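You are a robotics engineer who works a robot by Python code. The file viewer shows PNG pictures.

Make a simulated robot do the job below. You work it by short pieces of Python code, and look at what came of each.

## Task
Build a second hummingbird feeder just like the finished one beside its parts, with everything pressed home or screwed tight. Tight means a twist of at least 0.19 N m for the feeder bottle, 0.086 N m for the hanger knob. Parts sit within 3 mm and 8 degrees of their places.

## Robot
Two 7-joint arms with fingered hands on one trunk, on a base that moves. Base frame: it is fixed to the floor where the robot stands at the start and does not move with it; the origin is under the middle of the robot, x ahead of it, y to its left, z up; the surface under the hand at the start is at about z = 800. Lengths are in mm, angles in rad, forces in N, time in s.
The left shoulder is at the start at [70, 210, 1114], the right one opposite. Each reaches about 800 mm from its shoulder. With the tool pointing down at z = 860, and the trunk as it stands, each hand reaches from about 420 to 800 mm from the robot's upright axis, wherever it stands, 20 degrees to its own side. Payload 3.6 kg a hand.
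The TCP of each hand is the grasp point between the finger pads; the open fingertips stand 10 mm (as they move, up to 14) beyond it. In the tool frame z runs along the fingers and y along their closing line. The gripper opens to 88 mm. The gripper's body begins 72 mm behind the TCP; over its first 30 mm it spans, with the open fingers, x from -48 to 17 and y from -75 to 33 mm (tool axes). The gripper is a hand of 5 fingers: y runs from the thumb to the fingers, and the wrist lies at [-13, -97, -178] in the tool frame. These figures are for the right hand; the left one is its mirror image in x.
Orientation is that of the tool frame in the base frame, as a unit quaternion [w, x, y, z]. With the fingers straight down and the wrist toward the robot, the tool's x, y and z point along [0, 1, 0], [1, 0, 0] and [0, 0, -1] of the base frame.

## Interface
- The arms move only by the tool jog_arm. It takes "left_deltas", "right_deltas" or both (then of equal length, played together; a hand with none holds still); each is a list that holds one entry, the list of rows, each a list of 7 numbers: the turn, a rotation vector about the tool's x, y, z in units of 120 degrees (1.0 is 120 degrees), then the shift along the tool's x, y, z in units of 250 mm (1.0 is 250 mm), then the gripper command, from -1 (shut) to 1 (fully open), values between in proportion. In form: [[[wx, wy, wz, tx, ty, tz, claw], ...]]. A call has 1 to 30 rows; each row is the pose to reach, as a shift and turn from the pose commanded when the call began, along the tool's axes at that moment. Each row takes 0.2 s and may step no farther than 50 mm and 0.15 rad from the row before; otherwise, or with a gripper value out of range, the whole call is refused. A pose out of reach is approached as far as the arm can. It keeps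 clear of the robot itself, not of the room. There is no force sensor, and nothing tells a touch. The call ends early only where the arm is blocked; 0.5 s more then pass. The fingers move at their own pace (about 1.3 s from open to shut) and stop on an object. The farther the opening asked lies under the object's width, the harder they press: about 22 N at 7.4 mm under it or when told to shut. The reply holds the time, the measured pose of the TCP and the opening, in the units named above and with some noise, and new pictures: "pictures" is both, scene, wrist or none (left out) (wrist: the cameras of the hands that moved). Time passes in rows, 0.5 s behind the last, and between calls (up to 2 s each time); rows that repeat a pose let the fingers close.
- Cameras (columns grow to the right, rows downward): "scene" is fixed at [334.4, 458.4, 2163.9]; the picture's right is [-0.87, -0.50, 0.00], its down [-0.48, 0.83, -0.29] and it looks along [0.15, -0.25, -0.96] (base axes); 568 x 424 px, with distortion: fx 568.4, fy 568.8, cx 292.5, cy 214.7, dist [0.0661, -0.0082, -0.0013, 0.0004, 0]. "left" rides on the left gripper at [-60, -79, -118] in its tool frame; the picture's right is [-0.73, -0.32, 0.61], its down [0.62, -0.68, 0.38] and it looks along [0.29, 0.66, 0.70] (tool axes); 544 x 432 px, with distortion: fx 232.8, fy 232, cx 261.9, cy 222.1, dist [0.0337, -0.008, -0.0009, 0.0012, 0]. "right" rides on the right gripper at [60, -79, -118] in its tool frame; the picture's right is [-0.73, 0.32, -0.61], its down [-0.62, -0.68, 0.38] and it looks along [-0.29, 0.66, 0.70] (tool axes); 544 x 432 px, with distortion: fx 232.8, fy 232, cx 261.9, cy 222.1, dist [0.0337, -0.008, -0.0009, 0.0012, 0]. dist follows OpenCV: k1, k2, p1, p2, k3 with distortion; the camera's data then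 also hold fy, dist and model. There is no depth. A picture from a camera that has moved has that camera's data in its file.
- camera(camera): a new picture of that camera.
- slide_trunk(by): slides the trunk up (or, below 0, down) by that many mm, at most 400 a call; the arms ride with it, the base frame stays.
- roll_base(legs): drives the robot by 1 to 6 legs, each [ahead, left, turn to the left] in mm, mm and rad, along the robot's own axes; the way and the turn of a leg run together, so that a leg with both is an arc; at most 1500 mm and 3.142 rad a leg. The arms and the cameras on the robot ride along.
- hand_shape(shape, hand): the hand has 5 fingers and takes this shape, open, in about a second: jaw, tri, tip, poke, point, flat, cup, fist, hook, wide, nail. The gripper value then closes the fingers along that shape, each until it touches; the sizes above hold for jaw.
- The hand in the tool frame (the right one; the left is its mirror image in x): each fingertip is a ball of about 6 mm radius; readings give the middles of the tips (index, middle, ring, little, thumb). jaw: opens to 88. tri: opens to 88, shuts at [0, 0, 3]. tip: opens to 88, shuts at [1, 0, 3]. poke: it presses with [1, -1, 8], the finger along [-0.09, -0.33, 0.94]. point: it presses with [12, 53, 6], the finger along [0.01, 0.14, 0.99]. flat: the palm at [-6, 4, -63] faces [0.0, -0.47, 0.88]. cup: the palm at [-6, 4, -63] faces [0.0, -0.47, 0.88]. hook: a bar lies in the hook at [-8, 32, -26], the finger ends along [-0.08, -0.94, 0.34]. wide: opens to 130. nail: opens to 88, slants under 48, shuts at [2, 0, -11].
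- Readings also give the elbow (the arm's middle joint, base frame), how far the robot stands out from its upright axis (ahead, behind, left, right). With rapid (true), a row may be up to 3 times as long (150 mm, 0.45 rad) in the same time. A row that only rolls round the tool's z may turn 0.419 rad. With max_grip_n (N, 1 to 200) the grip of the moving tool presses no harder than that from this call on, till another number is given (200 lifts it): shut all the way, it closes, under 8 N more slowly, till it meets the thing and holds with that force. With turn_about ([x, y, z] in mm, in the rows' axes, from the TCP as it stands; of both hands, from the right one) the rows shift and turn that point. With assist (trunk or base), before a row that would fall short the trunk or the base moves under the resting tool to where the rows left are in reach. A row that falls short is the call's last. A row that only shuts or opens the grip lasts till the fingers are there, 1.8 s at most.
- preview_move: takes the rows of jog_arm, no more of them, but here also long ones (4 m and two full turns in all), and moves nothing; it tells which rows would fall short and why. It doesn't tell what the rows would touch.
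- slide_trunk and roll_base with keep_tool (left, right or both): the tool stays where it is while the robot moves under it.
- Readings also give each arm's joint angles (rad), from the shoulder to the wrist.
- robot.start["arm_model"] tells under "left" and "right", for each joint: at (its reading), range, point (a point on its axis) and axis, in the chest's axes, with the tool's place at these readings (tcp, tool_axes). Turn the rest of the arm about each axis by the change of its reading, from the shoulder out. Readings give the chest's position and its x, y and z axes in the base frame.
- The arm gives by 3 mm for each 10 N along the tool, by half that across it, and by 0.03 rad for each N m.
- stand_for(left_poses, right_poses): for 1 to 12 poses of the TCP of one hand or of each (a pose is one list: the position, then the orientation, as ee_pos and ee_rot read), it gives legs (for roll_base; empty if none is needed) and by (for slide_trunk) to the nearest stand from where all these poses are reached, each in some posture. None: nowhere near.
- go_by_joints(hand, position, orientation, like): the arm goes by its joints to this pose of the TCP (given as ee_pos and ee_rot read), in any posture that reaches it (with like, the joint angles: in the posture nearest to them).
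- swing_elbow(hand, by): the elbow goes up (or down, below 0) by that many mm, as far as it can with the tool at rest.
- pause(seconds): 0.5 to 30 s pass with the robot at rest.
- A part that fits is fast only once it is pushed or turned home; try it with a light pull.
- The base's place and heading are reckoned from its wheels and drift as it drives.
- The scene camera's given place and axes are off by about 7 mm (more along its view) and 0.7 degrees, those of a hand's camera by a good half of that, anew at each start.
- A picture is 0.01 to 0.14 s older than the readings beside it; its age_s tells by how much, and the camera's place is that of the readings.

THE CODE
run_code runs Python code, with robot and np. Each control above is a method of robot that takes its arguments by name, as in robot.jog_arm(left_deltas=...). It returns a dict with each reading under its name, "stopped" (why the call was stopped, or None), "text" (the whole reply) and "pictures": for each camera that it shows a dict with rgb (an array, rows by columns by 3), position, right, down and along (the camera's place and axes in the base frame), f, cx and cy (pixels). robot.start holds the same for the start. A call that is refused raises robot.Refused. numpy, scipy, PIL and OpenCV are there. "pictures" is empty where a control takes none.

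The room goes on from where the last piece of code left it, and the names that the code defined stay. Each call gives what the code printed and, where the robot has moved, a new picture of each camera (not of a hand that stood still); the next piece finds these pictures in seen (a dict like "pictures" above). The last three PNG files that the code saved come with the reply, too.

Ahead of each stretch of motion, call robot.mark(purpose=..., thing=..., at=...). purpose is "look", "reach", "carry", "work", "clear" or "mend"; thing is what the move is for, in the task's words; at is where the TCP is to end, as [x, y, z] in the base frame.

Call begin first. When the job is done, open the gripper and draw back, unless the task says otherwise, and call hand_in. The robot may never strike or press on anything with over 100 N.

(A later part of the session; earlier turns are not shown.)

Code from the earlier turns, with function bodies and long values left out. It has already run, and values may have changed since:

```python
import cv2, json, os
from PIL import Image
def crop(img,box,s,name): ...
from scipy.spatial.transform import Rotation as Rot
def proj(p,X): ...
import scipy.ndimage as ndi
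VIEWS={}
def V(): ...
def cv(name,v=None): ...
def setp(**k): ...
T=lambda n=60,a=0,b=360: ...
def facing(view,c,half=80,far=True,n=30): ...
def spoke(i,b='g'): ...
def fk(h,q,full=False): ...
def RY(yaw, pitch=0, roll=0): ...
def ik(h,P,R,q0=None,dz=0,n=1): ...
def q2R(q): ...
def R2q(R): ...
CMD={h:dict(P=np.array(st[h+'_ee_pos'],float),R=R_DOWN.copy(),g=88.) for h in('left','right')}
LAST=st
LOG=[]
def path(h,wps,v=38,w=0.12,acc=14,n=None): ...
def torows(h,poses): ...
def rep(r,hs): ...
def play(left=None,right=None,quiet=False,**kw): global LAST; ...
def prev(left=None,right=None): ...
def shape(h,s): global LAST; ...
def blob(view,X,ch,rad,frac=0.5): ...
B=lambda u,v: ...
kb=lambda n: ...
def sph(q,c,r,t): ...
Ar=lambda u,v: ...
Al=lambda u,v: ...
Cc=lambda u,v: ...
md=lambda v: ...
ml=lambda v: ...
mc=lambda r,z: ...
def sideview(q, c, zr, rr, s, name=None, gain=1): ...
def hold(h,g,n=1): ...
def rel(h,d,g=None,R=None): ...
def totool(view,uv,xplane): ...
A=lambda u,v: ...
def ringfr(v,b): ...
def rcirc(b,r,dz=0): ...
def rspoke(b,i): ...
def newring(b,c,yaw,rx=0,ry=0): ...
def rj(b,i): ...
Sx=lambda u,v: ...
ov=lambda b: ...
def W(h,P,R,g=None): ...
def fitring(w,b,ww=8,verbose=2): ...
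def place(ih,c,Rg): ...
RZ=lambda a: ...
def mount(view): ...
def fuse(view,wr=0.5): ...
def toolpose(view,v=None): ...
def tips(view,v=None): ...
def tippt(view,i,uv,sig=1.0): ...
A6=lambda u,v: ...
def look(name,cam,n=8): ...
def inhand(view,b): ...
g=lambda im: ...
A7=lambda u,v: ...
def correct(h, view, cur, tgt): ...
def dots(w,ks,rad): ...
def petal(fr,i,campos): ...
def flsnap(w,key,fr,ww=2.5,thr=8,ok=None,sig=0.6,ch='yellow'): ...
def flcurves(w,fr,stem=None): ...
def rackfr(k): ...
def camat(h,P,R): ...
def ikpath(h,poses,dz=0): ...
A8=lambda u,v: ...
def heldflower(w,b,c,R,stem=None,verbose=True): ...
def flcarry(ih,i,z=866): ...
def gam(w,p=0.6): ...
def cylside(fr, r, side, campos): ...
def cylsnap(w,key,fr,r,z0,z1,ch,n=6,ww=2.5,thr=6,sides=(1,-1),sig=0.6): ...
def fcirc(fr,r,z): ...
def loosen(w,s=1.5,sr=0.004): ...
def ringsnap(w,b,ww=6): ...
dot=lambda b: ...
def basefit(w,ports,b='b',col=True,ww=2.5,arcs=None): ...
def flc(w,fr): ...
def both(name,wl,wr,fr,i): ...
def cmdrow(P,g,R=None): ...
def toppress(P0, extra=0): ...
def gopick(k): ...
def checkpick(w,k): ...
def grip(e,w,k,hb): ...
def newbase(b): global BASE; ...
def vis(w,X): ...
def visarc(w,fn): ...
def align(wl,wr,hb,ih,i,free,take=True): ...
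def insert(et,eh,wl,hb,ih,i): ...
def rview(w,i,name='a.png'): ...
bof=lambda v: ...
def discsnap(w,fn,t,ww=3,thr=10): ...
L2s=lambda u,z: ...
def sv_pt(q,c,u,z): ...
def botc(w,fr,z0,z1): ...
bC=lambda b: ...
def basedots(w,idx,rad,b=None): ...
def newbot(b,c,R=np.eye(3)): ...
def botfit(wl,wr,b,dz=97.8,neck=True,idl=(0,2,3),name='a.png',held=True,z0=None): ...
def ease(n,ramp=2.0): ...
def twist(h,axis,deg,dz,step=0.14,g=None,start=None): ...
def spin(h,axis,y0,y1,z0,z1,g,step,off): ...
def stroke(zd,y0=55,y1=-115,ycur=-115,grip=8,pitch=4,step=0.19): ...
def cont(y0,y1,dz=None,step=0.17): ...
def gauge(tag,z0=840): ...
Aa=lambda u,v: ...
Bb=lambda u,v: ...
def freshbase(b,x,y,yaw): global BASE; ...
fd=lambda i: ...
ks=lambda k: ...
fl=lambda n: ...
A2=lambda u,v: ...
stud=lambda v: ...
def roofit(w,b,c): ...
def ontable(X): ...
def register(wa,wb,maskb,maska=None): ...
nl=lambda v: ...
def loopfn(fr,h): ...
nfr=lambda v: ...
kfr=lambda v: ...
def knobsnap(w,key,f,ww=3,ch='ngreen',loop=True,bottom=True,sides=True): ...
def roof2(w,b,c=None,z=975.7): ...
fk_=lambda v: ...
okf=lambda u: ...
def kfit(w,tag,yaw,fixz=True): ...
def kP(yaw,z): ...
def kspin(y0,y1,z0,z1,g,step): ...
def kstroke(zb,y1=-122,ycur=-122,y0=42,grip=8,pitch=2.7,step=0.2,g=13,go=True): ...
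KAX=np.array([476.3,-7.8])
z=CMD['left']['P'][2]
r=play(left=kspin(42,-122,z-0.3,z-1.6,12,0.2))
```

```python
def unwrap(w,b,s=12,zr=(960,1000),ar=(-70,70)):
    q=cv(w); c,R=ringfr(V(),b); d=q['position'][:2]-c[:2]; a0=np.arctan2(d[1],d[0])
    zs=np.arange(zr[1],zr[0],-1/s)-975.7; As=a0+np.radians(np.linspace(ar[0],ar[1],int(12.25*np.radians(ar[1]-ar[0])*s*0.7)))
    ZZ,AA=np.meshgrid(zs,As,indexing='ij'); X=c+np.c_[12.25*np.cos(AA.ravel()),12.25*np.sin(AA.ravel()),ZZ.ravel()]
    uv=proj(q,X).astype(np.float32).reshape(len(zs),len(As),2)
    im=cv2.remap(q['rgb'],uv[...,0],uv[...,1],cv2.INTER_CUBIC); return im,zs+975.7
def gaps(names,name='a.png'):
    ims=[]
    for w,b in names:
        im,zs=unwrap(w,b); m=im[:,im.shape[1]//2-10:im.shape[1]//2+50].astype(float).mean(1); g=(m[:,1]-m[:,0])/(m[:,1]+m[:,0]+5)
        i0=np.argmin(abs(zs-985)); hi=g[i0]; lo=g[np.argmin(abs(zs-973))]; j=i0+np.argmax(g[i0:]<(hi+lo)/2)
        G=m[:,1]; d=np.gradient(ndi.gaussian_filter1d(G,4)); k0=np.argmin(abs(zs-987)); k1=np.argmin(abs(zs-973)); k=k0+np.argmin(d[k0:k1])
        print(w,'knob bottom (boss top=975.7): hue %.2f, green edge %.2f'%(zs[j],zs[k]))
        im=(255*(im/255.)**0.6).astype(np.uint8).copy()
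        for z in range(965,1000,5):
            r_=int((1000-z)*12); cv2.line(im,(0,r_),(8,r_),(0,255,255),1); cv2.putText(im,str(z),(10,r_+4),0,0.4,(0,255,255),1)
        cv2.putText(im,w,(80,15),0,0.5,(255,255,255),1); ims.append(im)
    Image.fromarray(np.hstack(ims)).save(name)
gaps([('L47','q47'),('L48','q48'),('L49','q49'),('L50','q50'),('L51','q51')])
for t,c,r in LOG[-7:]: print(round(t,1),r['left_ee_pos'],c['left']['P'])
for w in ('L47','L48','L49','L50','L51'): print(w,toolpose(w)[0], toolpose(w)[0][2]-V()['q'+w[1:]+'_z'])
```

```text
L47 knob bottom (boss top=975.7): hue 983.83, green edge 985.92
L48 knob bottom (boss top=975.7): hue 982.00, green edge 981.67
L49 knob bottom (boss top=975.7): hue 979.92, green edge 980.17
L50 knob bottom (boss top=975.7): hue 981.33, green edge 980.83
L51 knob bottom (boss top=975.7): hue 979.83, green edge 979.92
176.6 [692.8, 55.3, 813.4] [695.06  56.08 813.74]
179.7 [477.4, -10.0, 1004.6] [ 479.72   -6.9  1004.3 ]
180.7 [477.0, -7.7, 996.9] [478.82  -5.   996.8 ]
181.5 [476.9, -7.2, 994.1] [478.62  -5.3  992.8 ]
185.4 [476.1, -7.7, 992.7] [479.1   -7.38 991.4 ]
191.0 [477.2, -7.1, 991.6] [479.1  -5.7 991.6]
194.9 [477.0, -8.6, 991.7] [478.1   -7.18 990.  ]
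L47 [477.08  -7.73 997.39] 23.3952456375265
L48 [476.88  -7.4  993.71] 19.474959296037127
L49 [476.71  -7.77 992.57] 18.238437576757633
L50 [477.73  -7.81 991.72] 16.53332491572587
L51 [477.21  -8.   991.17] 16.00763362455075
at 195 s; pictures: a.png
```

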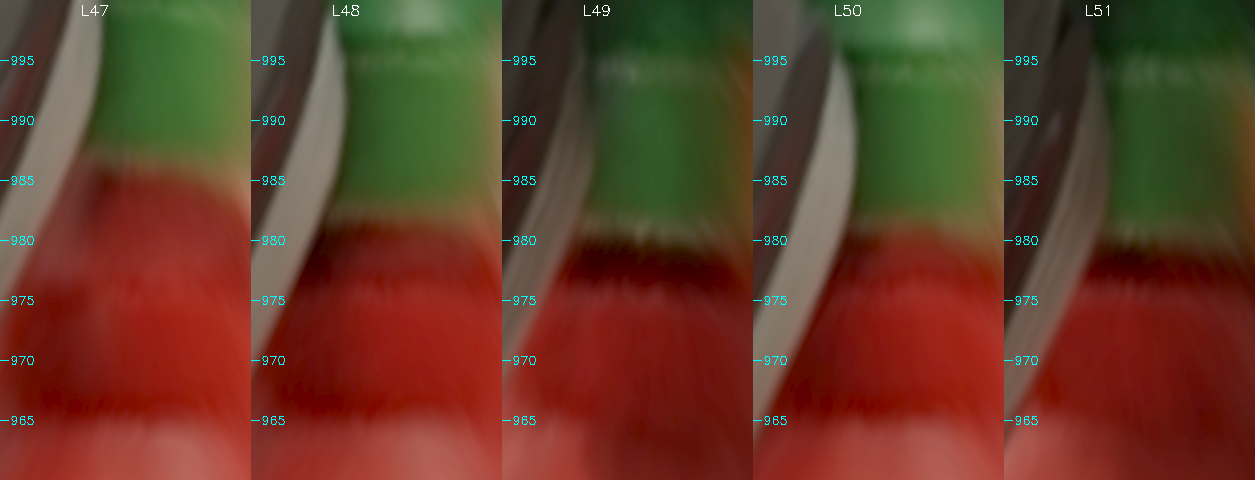

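```python
look('R52','right',8)
a=cv('R40')['rgb']; b=cv('R52')['rgb']
Image.fromarray(np.hstack([a,b])).save('a.png')
Image.fromarray(cv2.resize(np.clip(128+(b.astype(int)-a.astype(int))*2,0,255).astype(np.uint8),None,fx=2,fy=2)).save('b.png')
print(VIEWS['R40']['tcp'],VIEWS['R52']['tcp'],VIEWS['R40']['read']['clock'])
```

```text
[492.55 -49.59 831.7 ] [491.02 -50.92 832.46] 163.3
at 195 s; pictures: a.png, b.png
```

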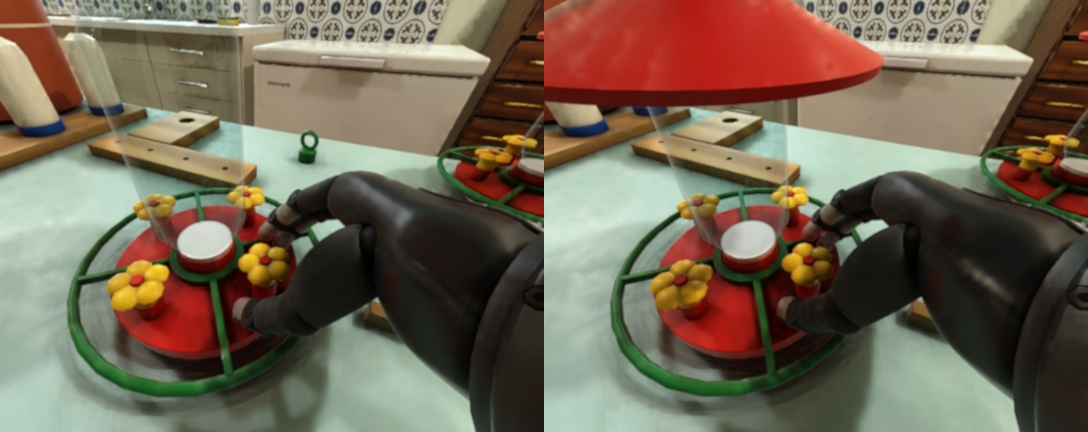

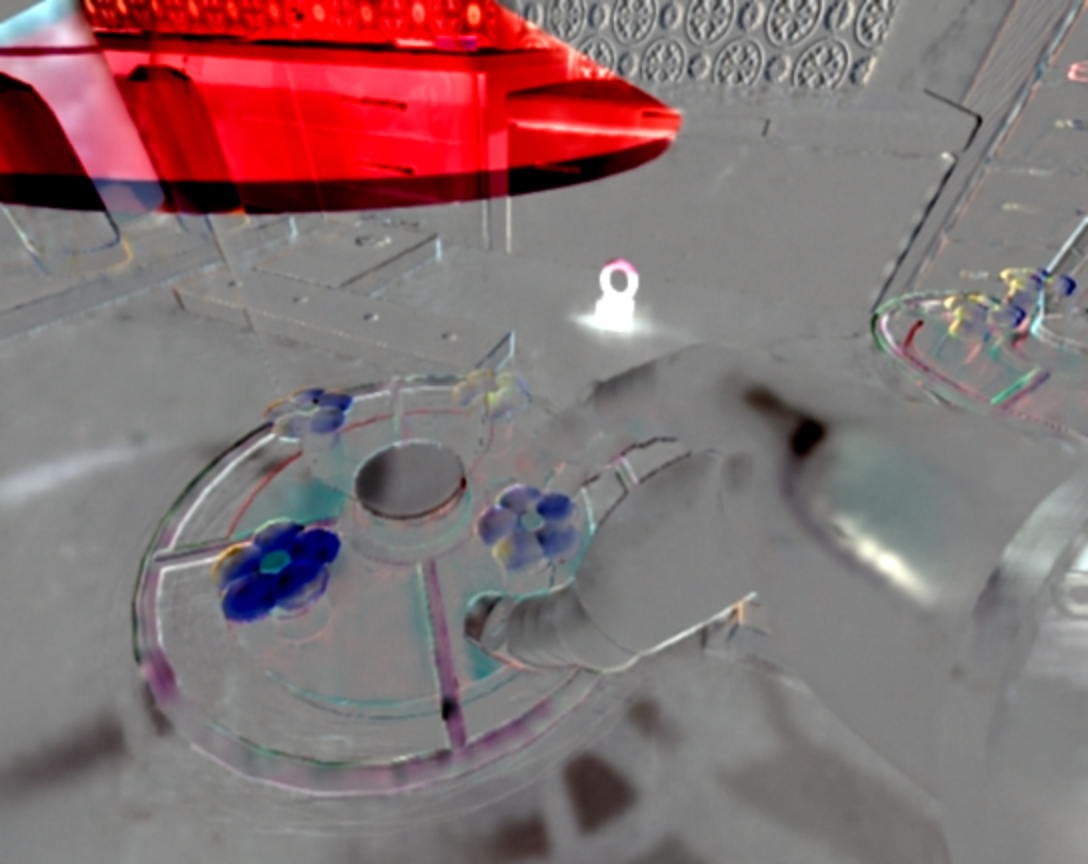

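```python
def kback(zb,tag,ycur=-122,y0=42):
    z=zb+11.6-0.3; c=CMD['left']
    a=[(c['P'],c['R'],36)]+kspin(ycur,y0,z+0.3,z,36,0.3)
    play(left=a,quiet=True); w='L'+tag; look(w,'left',6); f=roof2(w,'q'+tag); P,R=toolpose(w); d=(f(V())[0]-P); print('TCP',P,'roof-TCP',d); return d
robot.mark(purpose='work',thing='hanger knob',at=[477,-8,991])
d=kback(980.0,'53')
gaps([('L48','q48'),('L50','q50'),('L53','q53')])
crop(cv('L53')['rgb'],(210,210,330,330),8,'b.png')
```

```text
boss top [476.16  -7.69 974.68] [-0. -0.  1.] 83
TCP [476.45  -7.68 991.36] roof-TCP [ -0.29  -0.   -16.68]
L48 knob bottom (boss top=975.7): hue 982.00, green edge 981.67
L50 knob bottom (boss top=975.7): hue 981.33, green edge 980.83
L53 knob bottom (boss top=975.7): hue 980.25, green edge 979.83
at 199 s; pictures: scene, left, a.png, b.png
```

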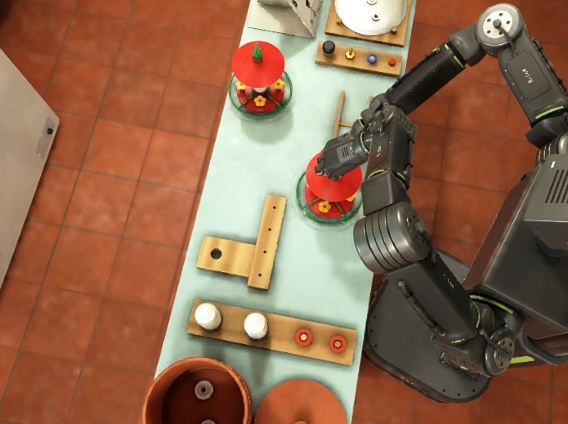

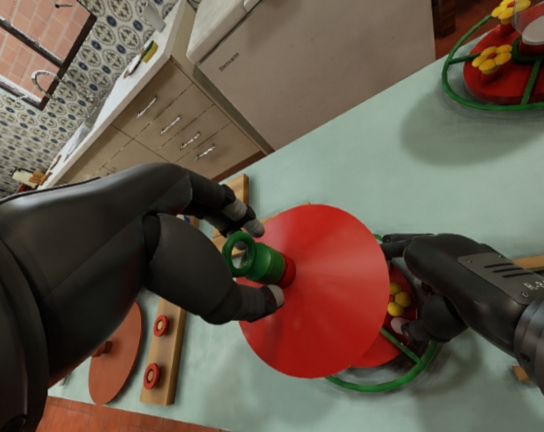

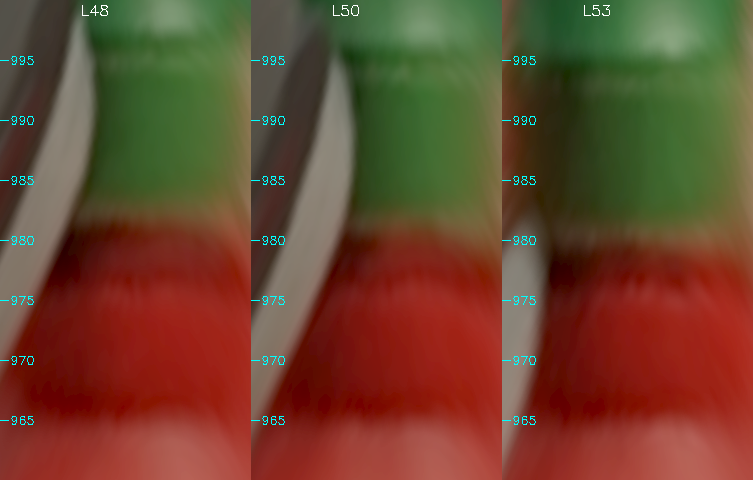

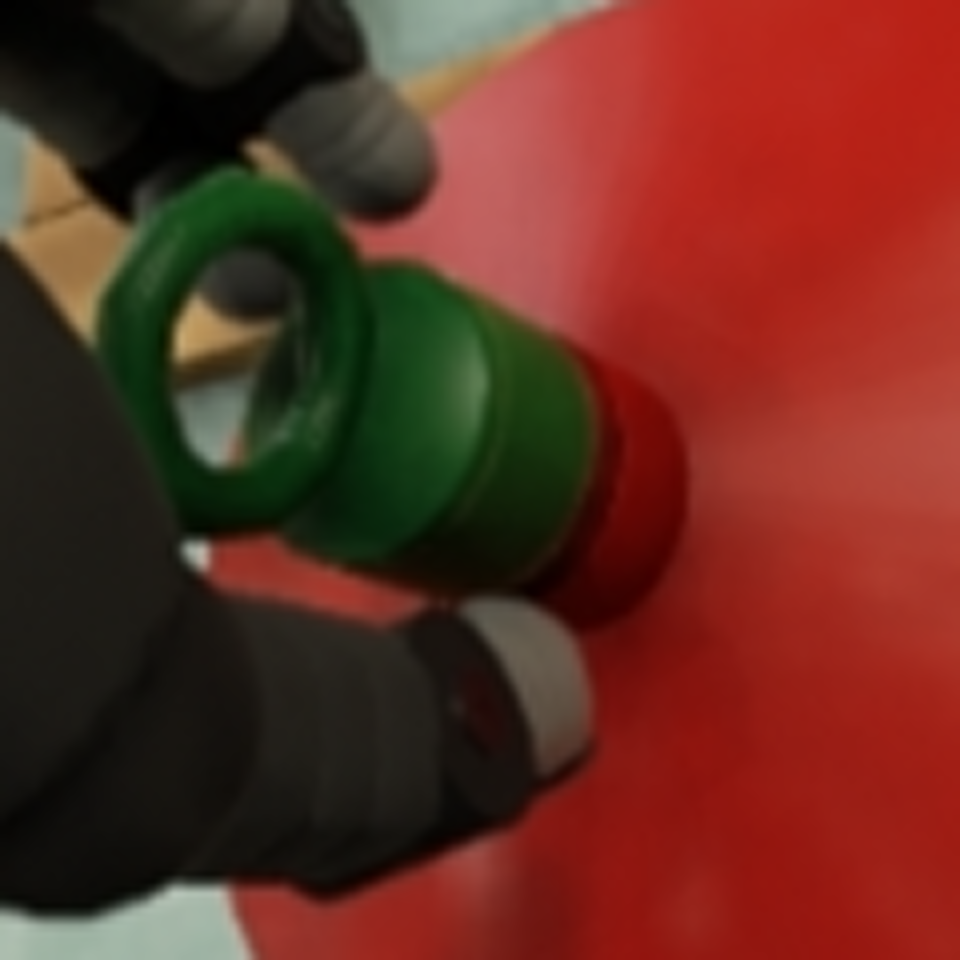

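```python
def kgo(y1=-122,y0=42,grip=8,g=12,step=0.22,pitch=2.0):
    c=CMD['left']; z=c['P'][2]
    r=play(left=[(c['P'],c['R'],g)]+kspin(y0,y1,z-0.2,z-0.4-pitch*(y0-y1)/360,g,step),max_grip_n=grip); print(r['left_fingertips']); return r
kgo(); look('L54','left',4); roof2('L54','q54')
kback(979.0,'55')
gaps([('L53','q53'),('L54','q54'),('L55','q55')])
Image.fromarray(np.hstack([cv2.resize(cv(w)['rgb'][210:330,210:330],None,fx=5,fy=5,interpolation=cv2.INTER_CUBIC) for w in ('L54','L55')])).save('b.png')
```

```text
left t=203.4 pos [476.8  -9.8 991.1] err [-1.3  -2.62  1.11] rot err(mrad) [-2.  1.  2.] w 19.0 q [1.73, 0.393, -1.623, 1.417, 2.304, -1.321, -1.173]
[[-7.8, 13.6, 2.3], [6.7, 13.5, 1.4], [21.4, -4.4, -54.9], [31.1, -3.9, -59.8], [0.4, -16.5, 3.0]]
boss top [476.89 -10.01 974.97] [ 0. -0.  1.] 70
boss top [475.99  -8.67 974.54] [-0. -0.  1.] 80
TCP [475.45  -8.44 990.33] roof-TCP [  0.53  -0.23 -15.78]
L53 knob bottom (boss top=975.7): hue 980.25, green edge 979.83
L54 knob bottom (boss top=975.7): hue 978.92, green edge 978.75
L55 knob bottom (boss top=975.7): hue 979.33, green edge 978.83
at 208 s; pictures: scene, a.png, b.png
```

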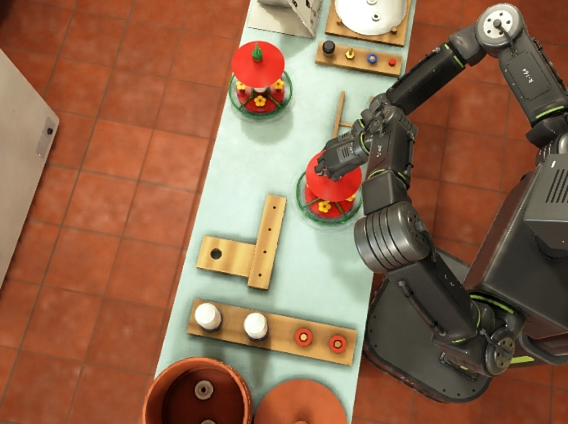

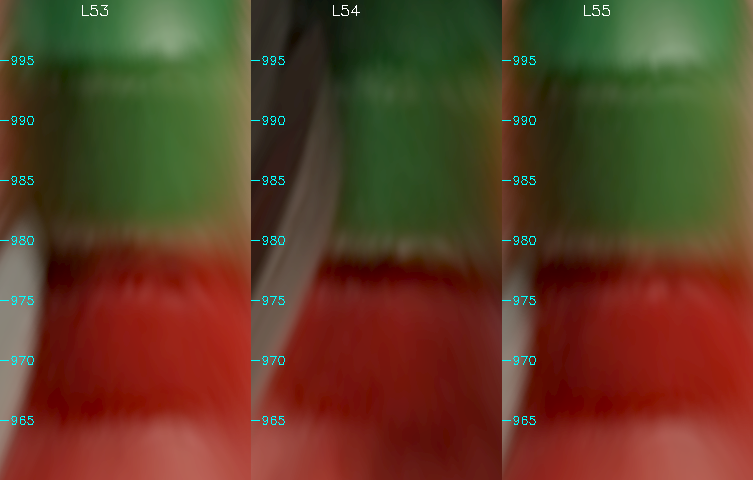

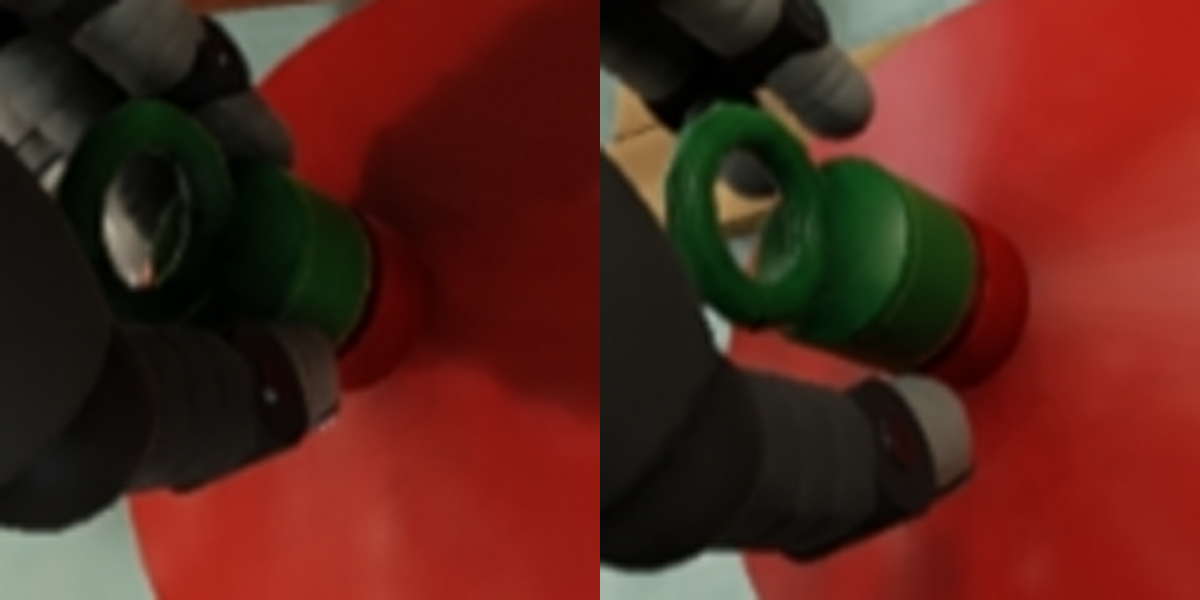

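```python
KAX=np.array([476.3,-7.9])
kgo(); look('L56','left',4); roof2('L56','q56')
kback(978.1,'57')
gaps([('L55','q55'),('L56','q56'),('L57','q57')])
Image.fromarray(np.hstack([cv2.resize(cv(w)['rgb'][210:330,210:330],None,fx=5,fy=5,interpolation=cv2.INTER_CUBIC) for w in ('L56','L57')])).save('b.png')
```

```text
left t=212.2 pos [477.2  -9.  989.4] err [-0.9  -1.72  0.41] rot err(mrad) [ 0.  0. -1.] w 20.1 q [1.74, 0.393, -1.637, 1.419, 2.314, -1.316, -1.18]
[[-7.2, 15.1, 2.8], [7.0, 14.1, 2.4], [20.9, -3.0, -54.7], [31.1, -6.1, -58.7], [0.6, -15.8, 1.6]]
boss top [477.01  -9.71 973.6 ] [0. 0. 1.] 72
boss top [476.31  -9.1  974.43] [-0. -0.  1.] 85
TCP [476.68  -9.29 989.63] roof-TCP [ -0.37   0.19 -15.21]
L55 knob bottom (boss top=975.7): hue 979.33, green edge 978.83
L56 knob bottom (boss top=975.7): hue 978.08, green edge 977.83
L57 knob bottom (boss top=975.7): hue 978.33, green edge 977.83
at 216 s; pictures: scene, a.png, b.png
```

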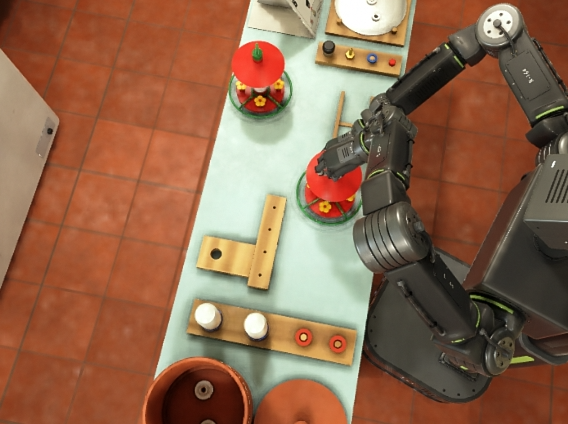

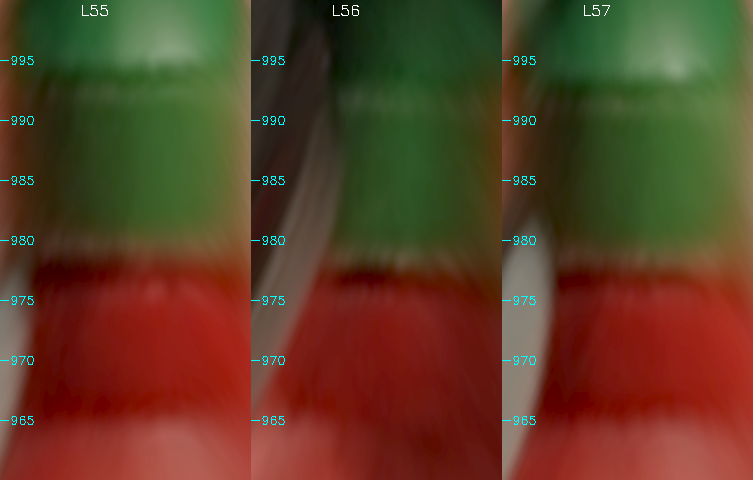

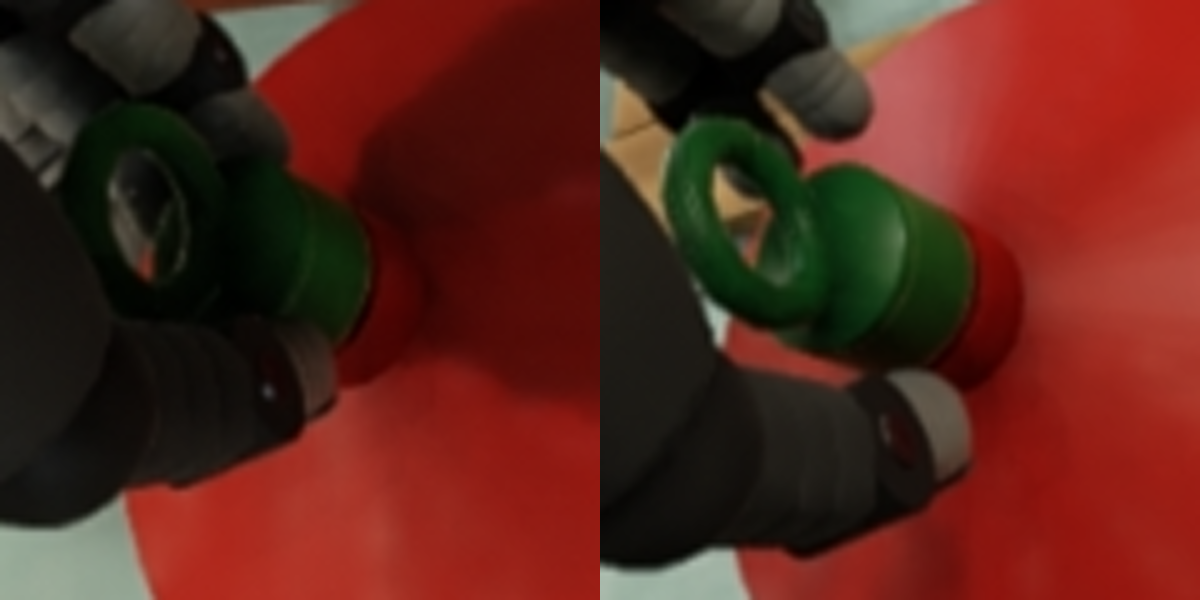

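```python
KAX=np.array([476.5,-8.0])
kgo(grip=7,step=0.2); look('L58','left',6); roof2('L58','q58')
print('fused yaw err (mrad) %.1f'%(1000*Rot.from_matrix(VIEWS['L58']['R']@CMD['left']['R'].T).as_rotvec()[2]))
gaps([('L56','q56'),('L57','q57'),('L58','q58')])
Image.fromarray(np.hstack([cv2.resize((255*(cv(w)['rgb'][210:330,210:330]/255.)**0.6).astype(np.uint8),None,fx=5,fy=5,interpolation=cv2.INTER_CUBIC) for w in ('L56','L58')])).save('b.png')
```

```text
left t=221.3 pos [476.7  -8.6 988.8] err [-1.6  -1.22  0.71] rot err(mrad) [0. 0. 2.] w 18.1 q [1.747, 0.393, -1.651, 1.419, 2.325, -1.307, -1.183]
[[-8.6, 12.4, 3.5], [6.8, 13.3, 2.8], [21.0, -5.0, -54.7], [31.0, -5.2, -59.4], [0.5, -17.6, 1.5]]
boss top [478.36  -8.96 974.71] [0. 0. 1.] 70
fused yaw err (mrad) 1.6
L56 knob bottom (boss top=975.7): hue 978.08, green edge 977.83
L57 knob bottom (boss top=975.7): hue 978.33, green edge 977.83
L58 knob bottom (boss top=975.7): hue 977.67, green edge 977.17
at 221 s; pictures: scene, left, a.png, b.png
```

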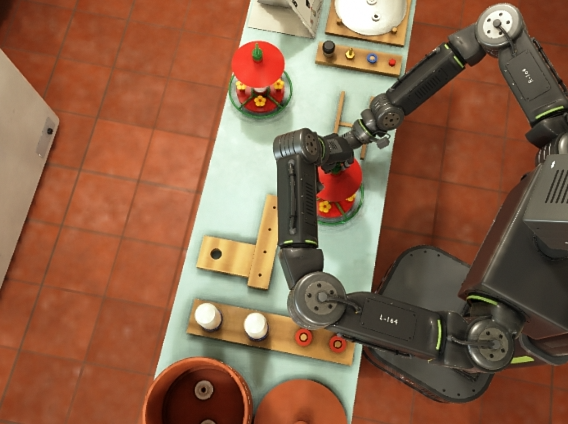

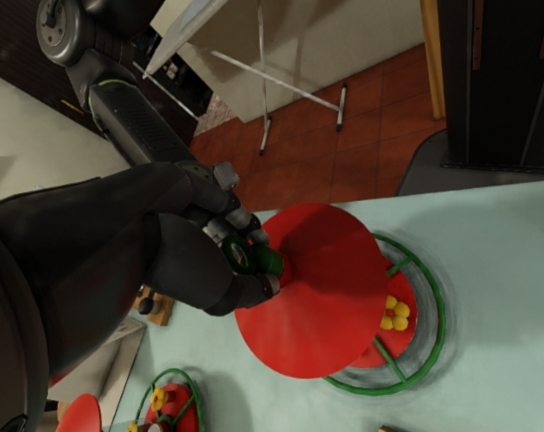

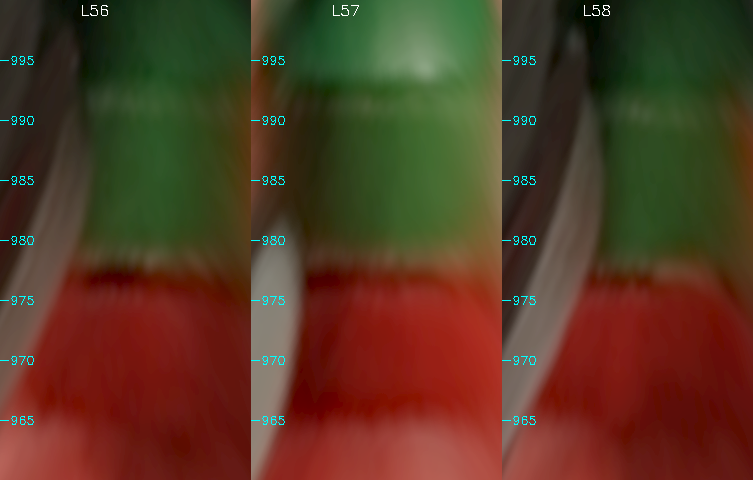

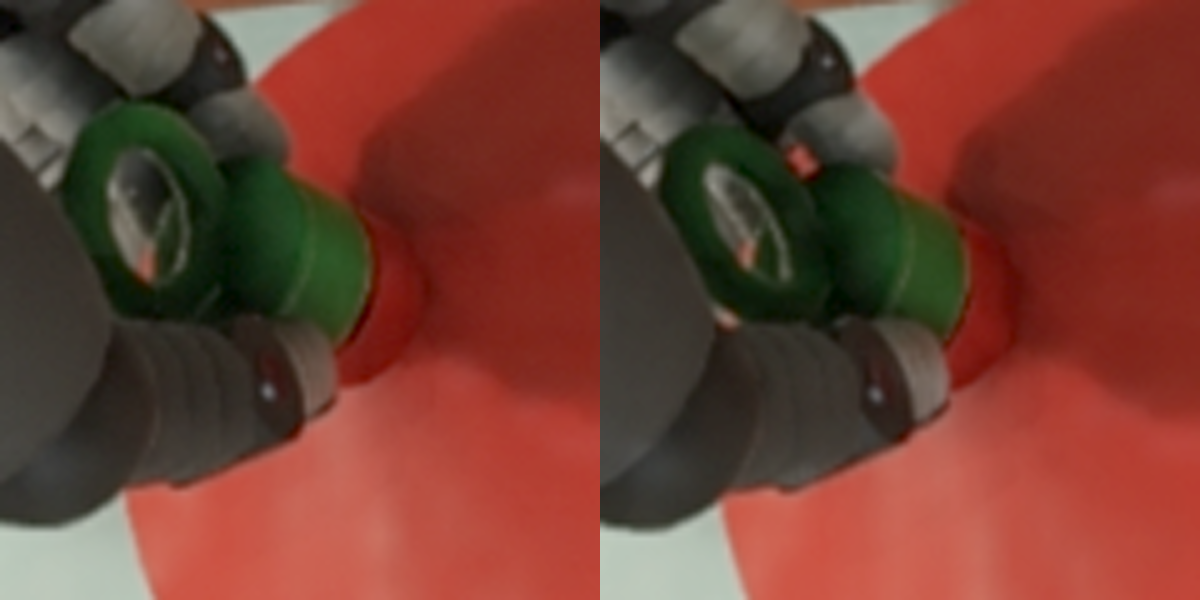

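```python
d=kback(977.0,'59')
gaps([('L57','q57'),('L58','q58'),('L59','q59')])
KAX=KAX+np.clip(d[:2]-[-0.2,0.1],-0.7,0.7)*0.7; print(KAX)
z=CMD['left']['P'][2]
r=play(left=[(CMD['left']['P'],CMD['left']['R'],12)]+kspin(42,-30,z-0.2,z-0.7,12,0.16),max_grip_n=8); print(r['left_fingertips'])
look('L60','left',6); roof2('L60','q60')
def yawerr(w): print('fused yaw err (mrad) %.1f'%(1000*Rot.from_matrix(VIEWS[w]['R']@CMD['left']['R'].T).as_rotvec()[2]))
yawerr('L60')
def pair(ws,name='b.png'): Image.fromarray(np.hstack([cv2.resize((255*(cv(w)['rgb'][210:320,210:310]/255.)**0.6).astype(np.uint8),None,fx=5,fy=5,interpolation=cv2.INTER_CUBIC) for w in ws])).save(name)
pair(['L58','L59','L60'])
```

```text
boss top [476.42  -7.94 973.41] [-0. -0.  1.] 84
TCP [476.62  -8.26 987.23] roof-TCP [ -0.2    0.32 -13.82]
L57 knob bottom (boss top=975.7): hue 978.33, green edge 977.83
L58 knob bottom (boss top=975.7): hue 977.67, green edge 977.17
L59 knob bottom (boss top=975.7): hue 977.92, green edge 977.00
[476.5   -7.85]
left t=229.0 pos [478.4  -8.4 986.1] err [ 0.1  -1.79 -1.5 ] rot err(mrad) [4. 0. 0.] w 19.5 q [2.19, 0.422, -2.063, 2.014, 1.368, -0.827, 1.203]
[[-6.6, 16.1, 3.3], [8.1, 13.9, 3.2], [20.0, -5.3, -54.8], [30.3, -3.8, -59.5], [-0.5, -16.0, 2.2]]
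boss top [478.02  -8.54 974.41] [ 0. -0.  1.] 87
fused yaw err (mrad) 0.8
at 229 s; pictures: scene, left, a.png, b.png
```

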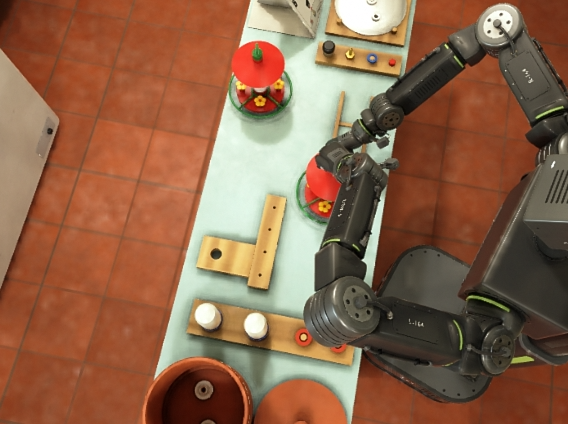

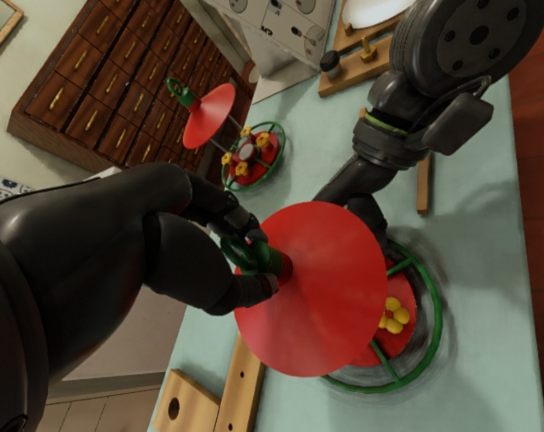

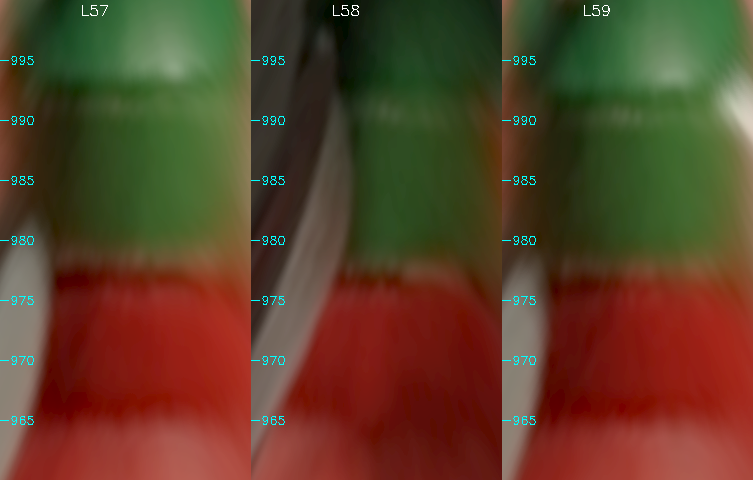

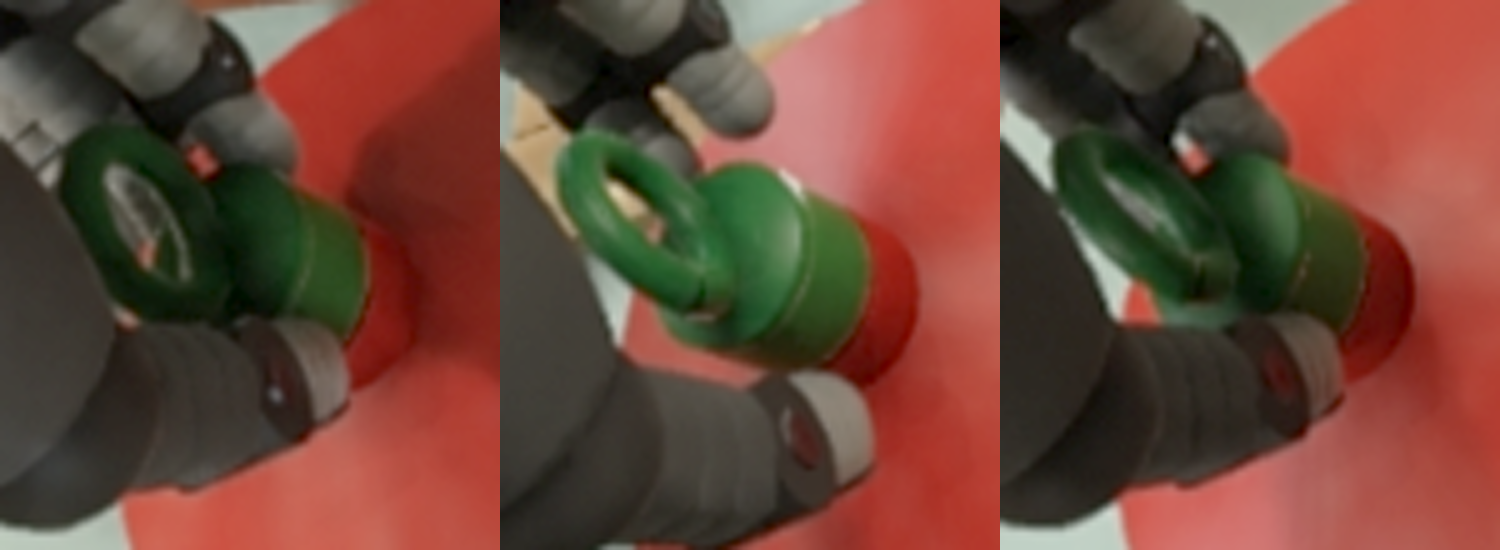

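```python
def kcont(y0,y1,tag,dz=None,g=12,step=0.14,grip=None):
    z=CMD['left']['P'][2]; dz=-2*(y0-y1)/360 if dz is None else dz
    kw={} if grip is None else dict(max_grip_n=grip)
    r=play(left=kspin(y0,y1,z,z+dz,g,step),**kw); print(r['left_fingertips'])
    look('L'+tag,'left',8); roof2('L'+tag,'q'+tag); yawerr('L'+tag)
kcont(-30,-80,'61'); pair(['L60','L61']); gaps([('L59','q59'),('L60','q60'),('L61','q61')])
```

```text
left t=231.2 pos [478.6  -8.  985.9] err [ 0.3  -1.05 -1.42] rot err(mrad) [ 2. -2. -0.] w 19.5 q [1.894, 0.553, -1.801, 1.778, 2.0, -0.834, -0.291]
[[-6.6, 16.1, 3.3], [8.1, 13.9, 3.2], [20.0, -5.3, -54.8], [30.3, -3.8, -59.5], [-0.5, -16.0, 2.2]]
boss top [478.18  -8.6  974.14] [0. 0. 1.] 77
fused yaw err (mrad) 0.4
L59 knob bottom (boss top=975.7): hue 977.92, green edge 977.00
L60 knob bottom (boss top=975.7): hue 977.00, green edge 976.50
L61 knob bottom (boss top=975.7): hue 977.17, green edge 976.33
at 231 s; pictures: scene, left, b.png, a.png
```

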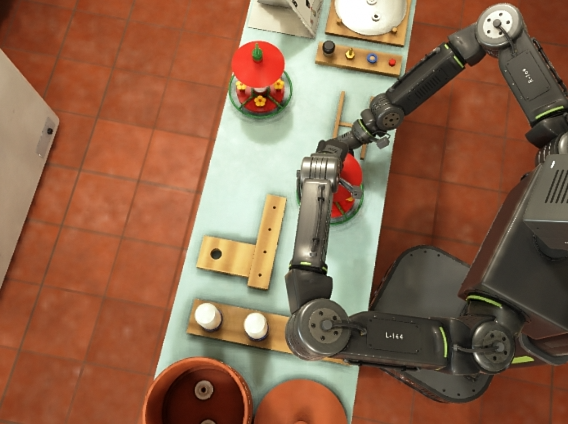

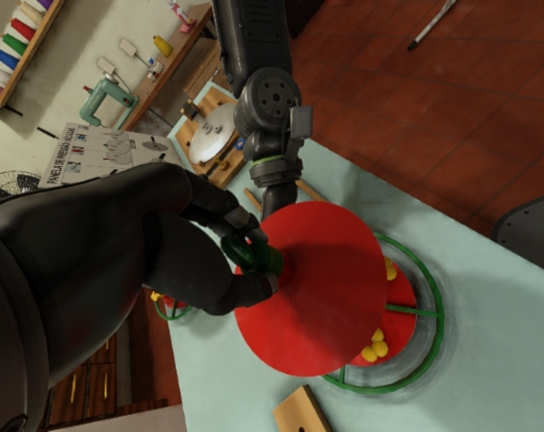

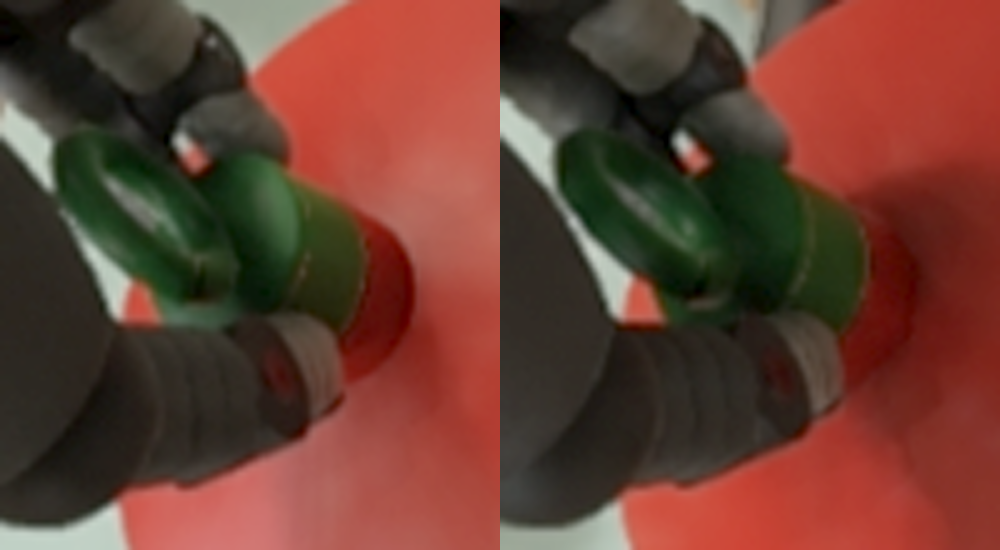

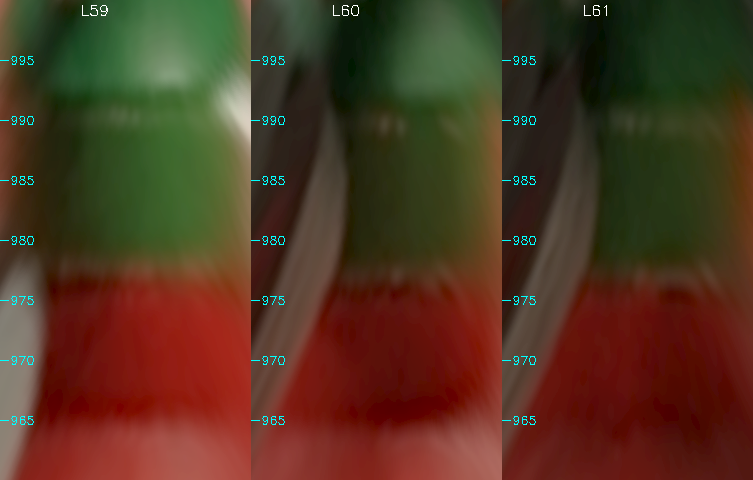

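```python
kcont(-80,-122,'62'); pair(['L61','L62']); gaps([('L58','q58'),('L61','q61'),('L62','q62')])
```

```text
left t=233.3 pos [476.9 -10.4 986.8] err [-1.4  -3.17 -0.29] rot err(mrad) [-2.  1.  1.] w 18.8 q [1.723, 0.393, -1.623, 1.419, 2.299, -1.318, -1.175]
[[-7.8, 13.9, 2.9], [8.1, 13.9, 3.2], [20.7, -3.8, -55.3], [30.3, -3.8, -59.5], [0.7, -15.8, 2.1]]
boss top [476.88  -9.83 973.74] [ 0. -0.  1.] 73
fused yaw err (mrad) 1.4
L58 knob bottom (boss top=975.7): hue 977.67, green edge 977.17
L61 knob bottom (boss top=975.7): hue 977.17, green edge 976.33
L62 knob bottom (boss top=975.7): hue 977.17, green edge 975.92
at 233 s; pictures: scene, left, b.png, a.png
```

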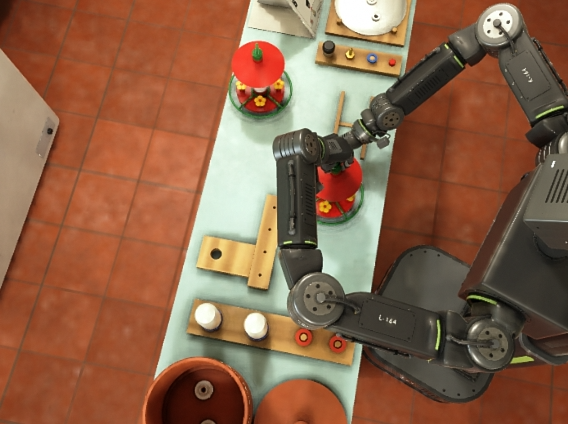

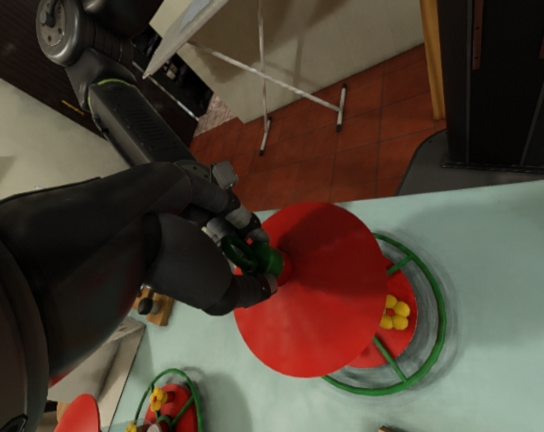

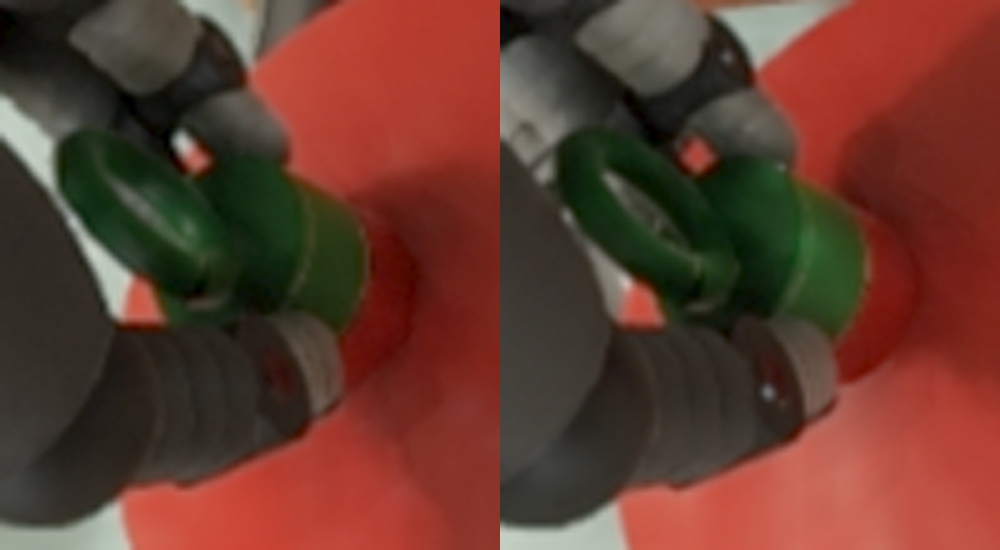

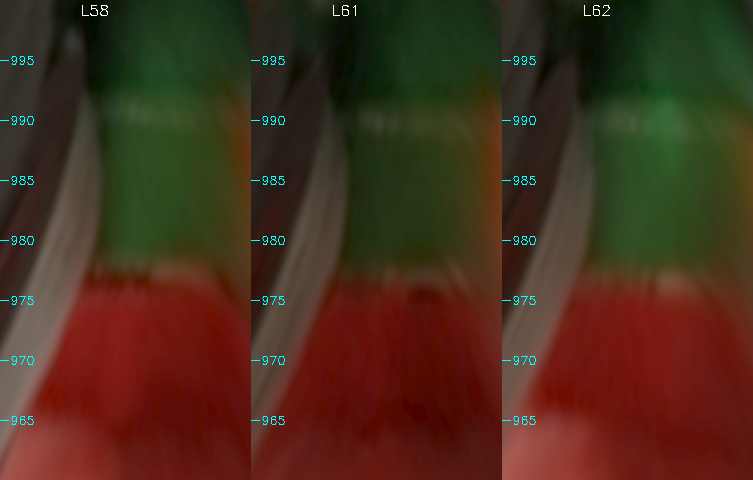

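```python
d=kback(976.4,'63')
KAX=KAX+np.clip(d[:2]-[-0.2,0.1],-0.7,0.7)*0.7; print(KAX)
z=CMD['left']['P'][2]
r=play(left=[(CMD['left']['P'],CMD['left']['R'],12)]+kspin(42,-10,z-0.1,z-0.4,12,0.14),max_grip_n=8); print(r['left_fingertips'])
look('L64','left',8); roof2('L64','q64'); yawerr('L64')
pair(['L62','L63','L64']); gaps([('L59','q59'),('L63','q63'),('L64','q64')])
```

```text
boss top [477.1   -8.25 974.85] [-0. -0.  1.] 85
TCP [477.53  -8.48 988.34] roof-TCP [ -0.43   0.23 -13.5 ]
[476.33  -7.75]
left t=240.8 pos [476.1  -8.1 988.2] err [-2.03 -1.81  0.9 ] rot err(mrad) [ 1. -2. -1.] w 17.8 q [2.265, 0.3, -2.108, 2.016, 1.356, -0.976, 1.62]
[[-7.7, 13.8, 4.0], [6.1, 13.8, 3.4], [21.5, -4.5, -55.5], [31.5, -3.5, -59.7], [-0.2, -16.4, 1.8]]
boss top [476.68  -7.44 974.54] [ 0. -0.  1.] 88
fused yaw err (mrad) -0.5
L59 knob bottom (boss top=975.7): hue 977.92, green edge 977.00
L63 knob bottom (boss top=975.7): hue 977.00, green edge 976.17
L64 knob bottom (boss top=975.7): hue 976.92, green edge 975.33
at 241 s; pictures: scene, left, b.png, a.png
```

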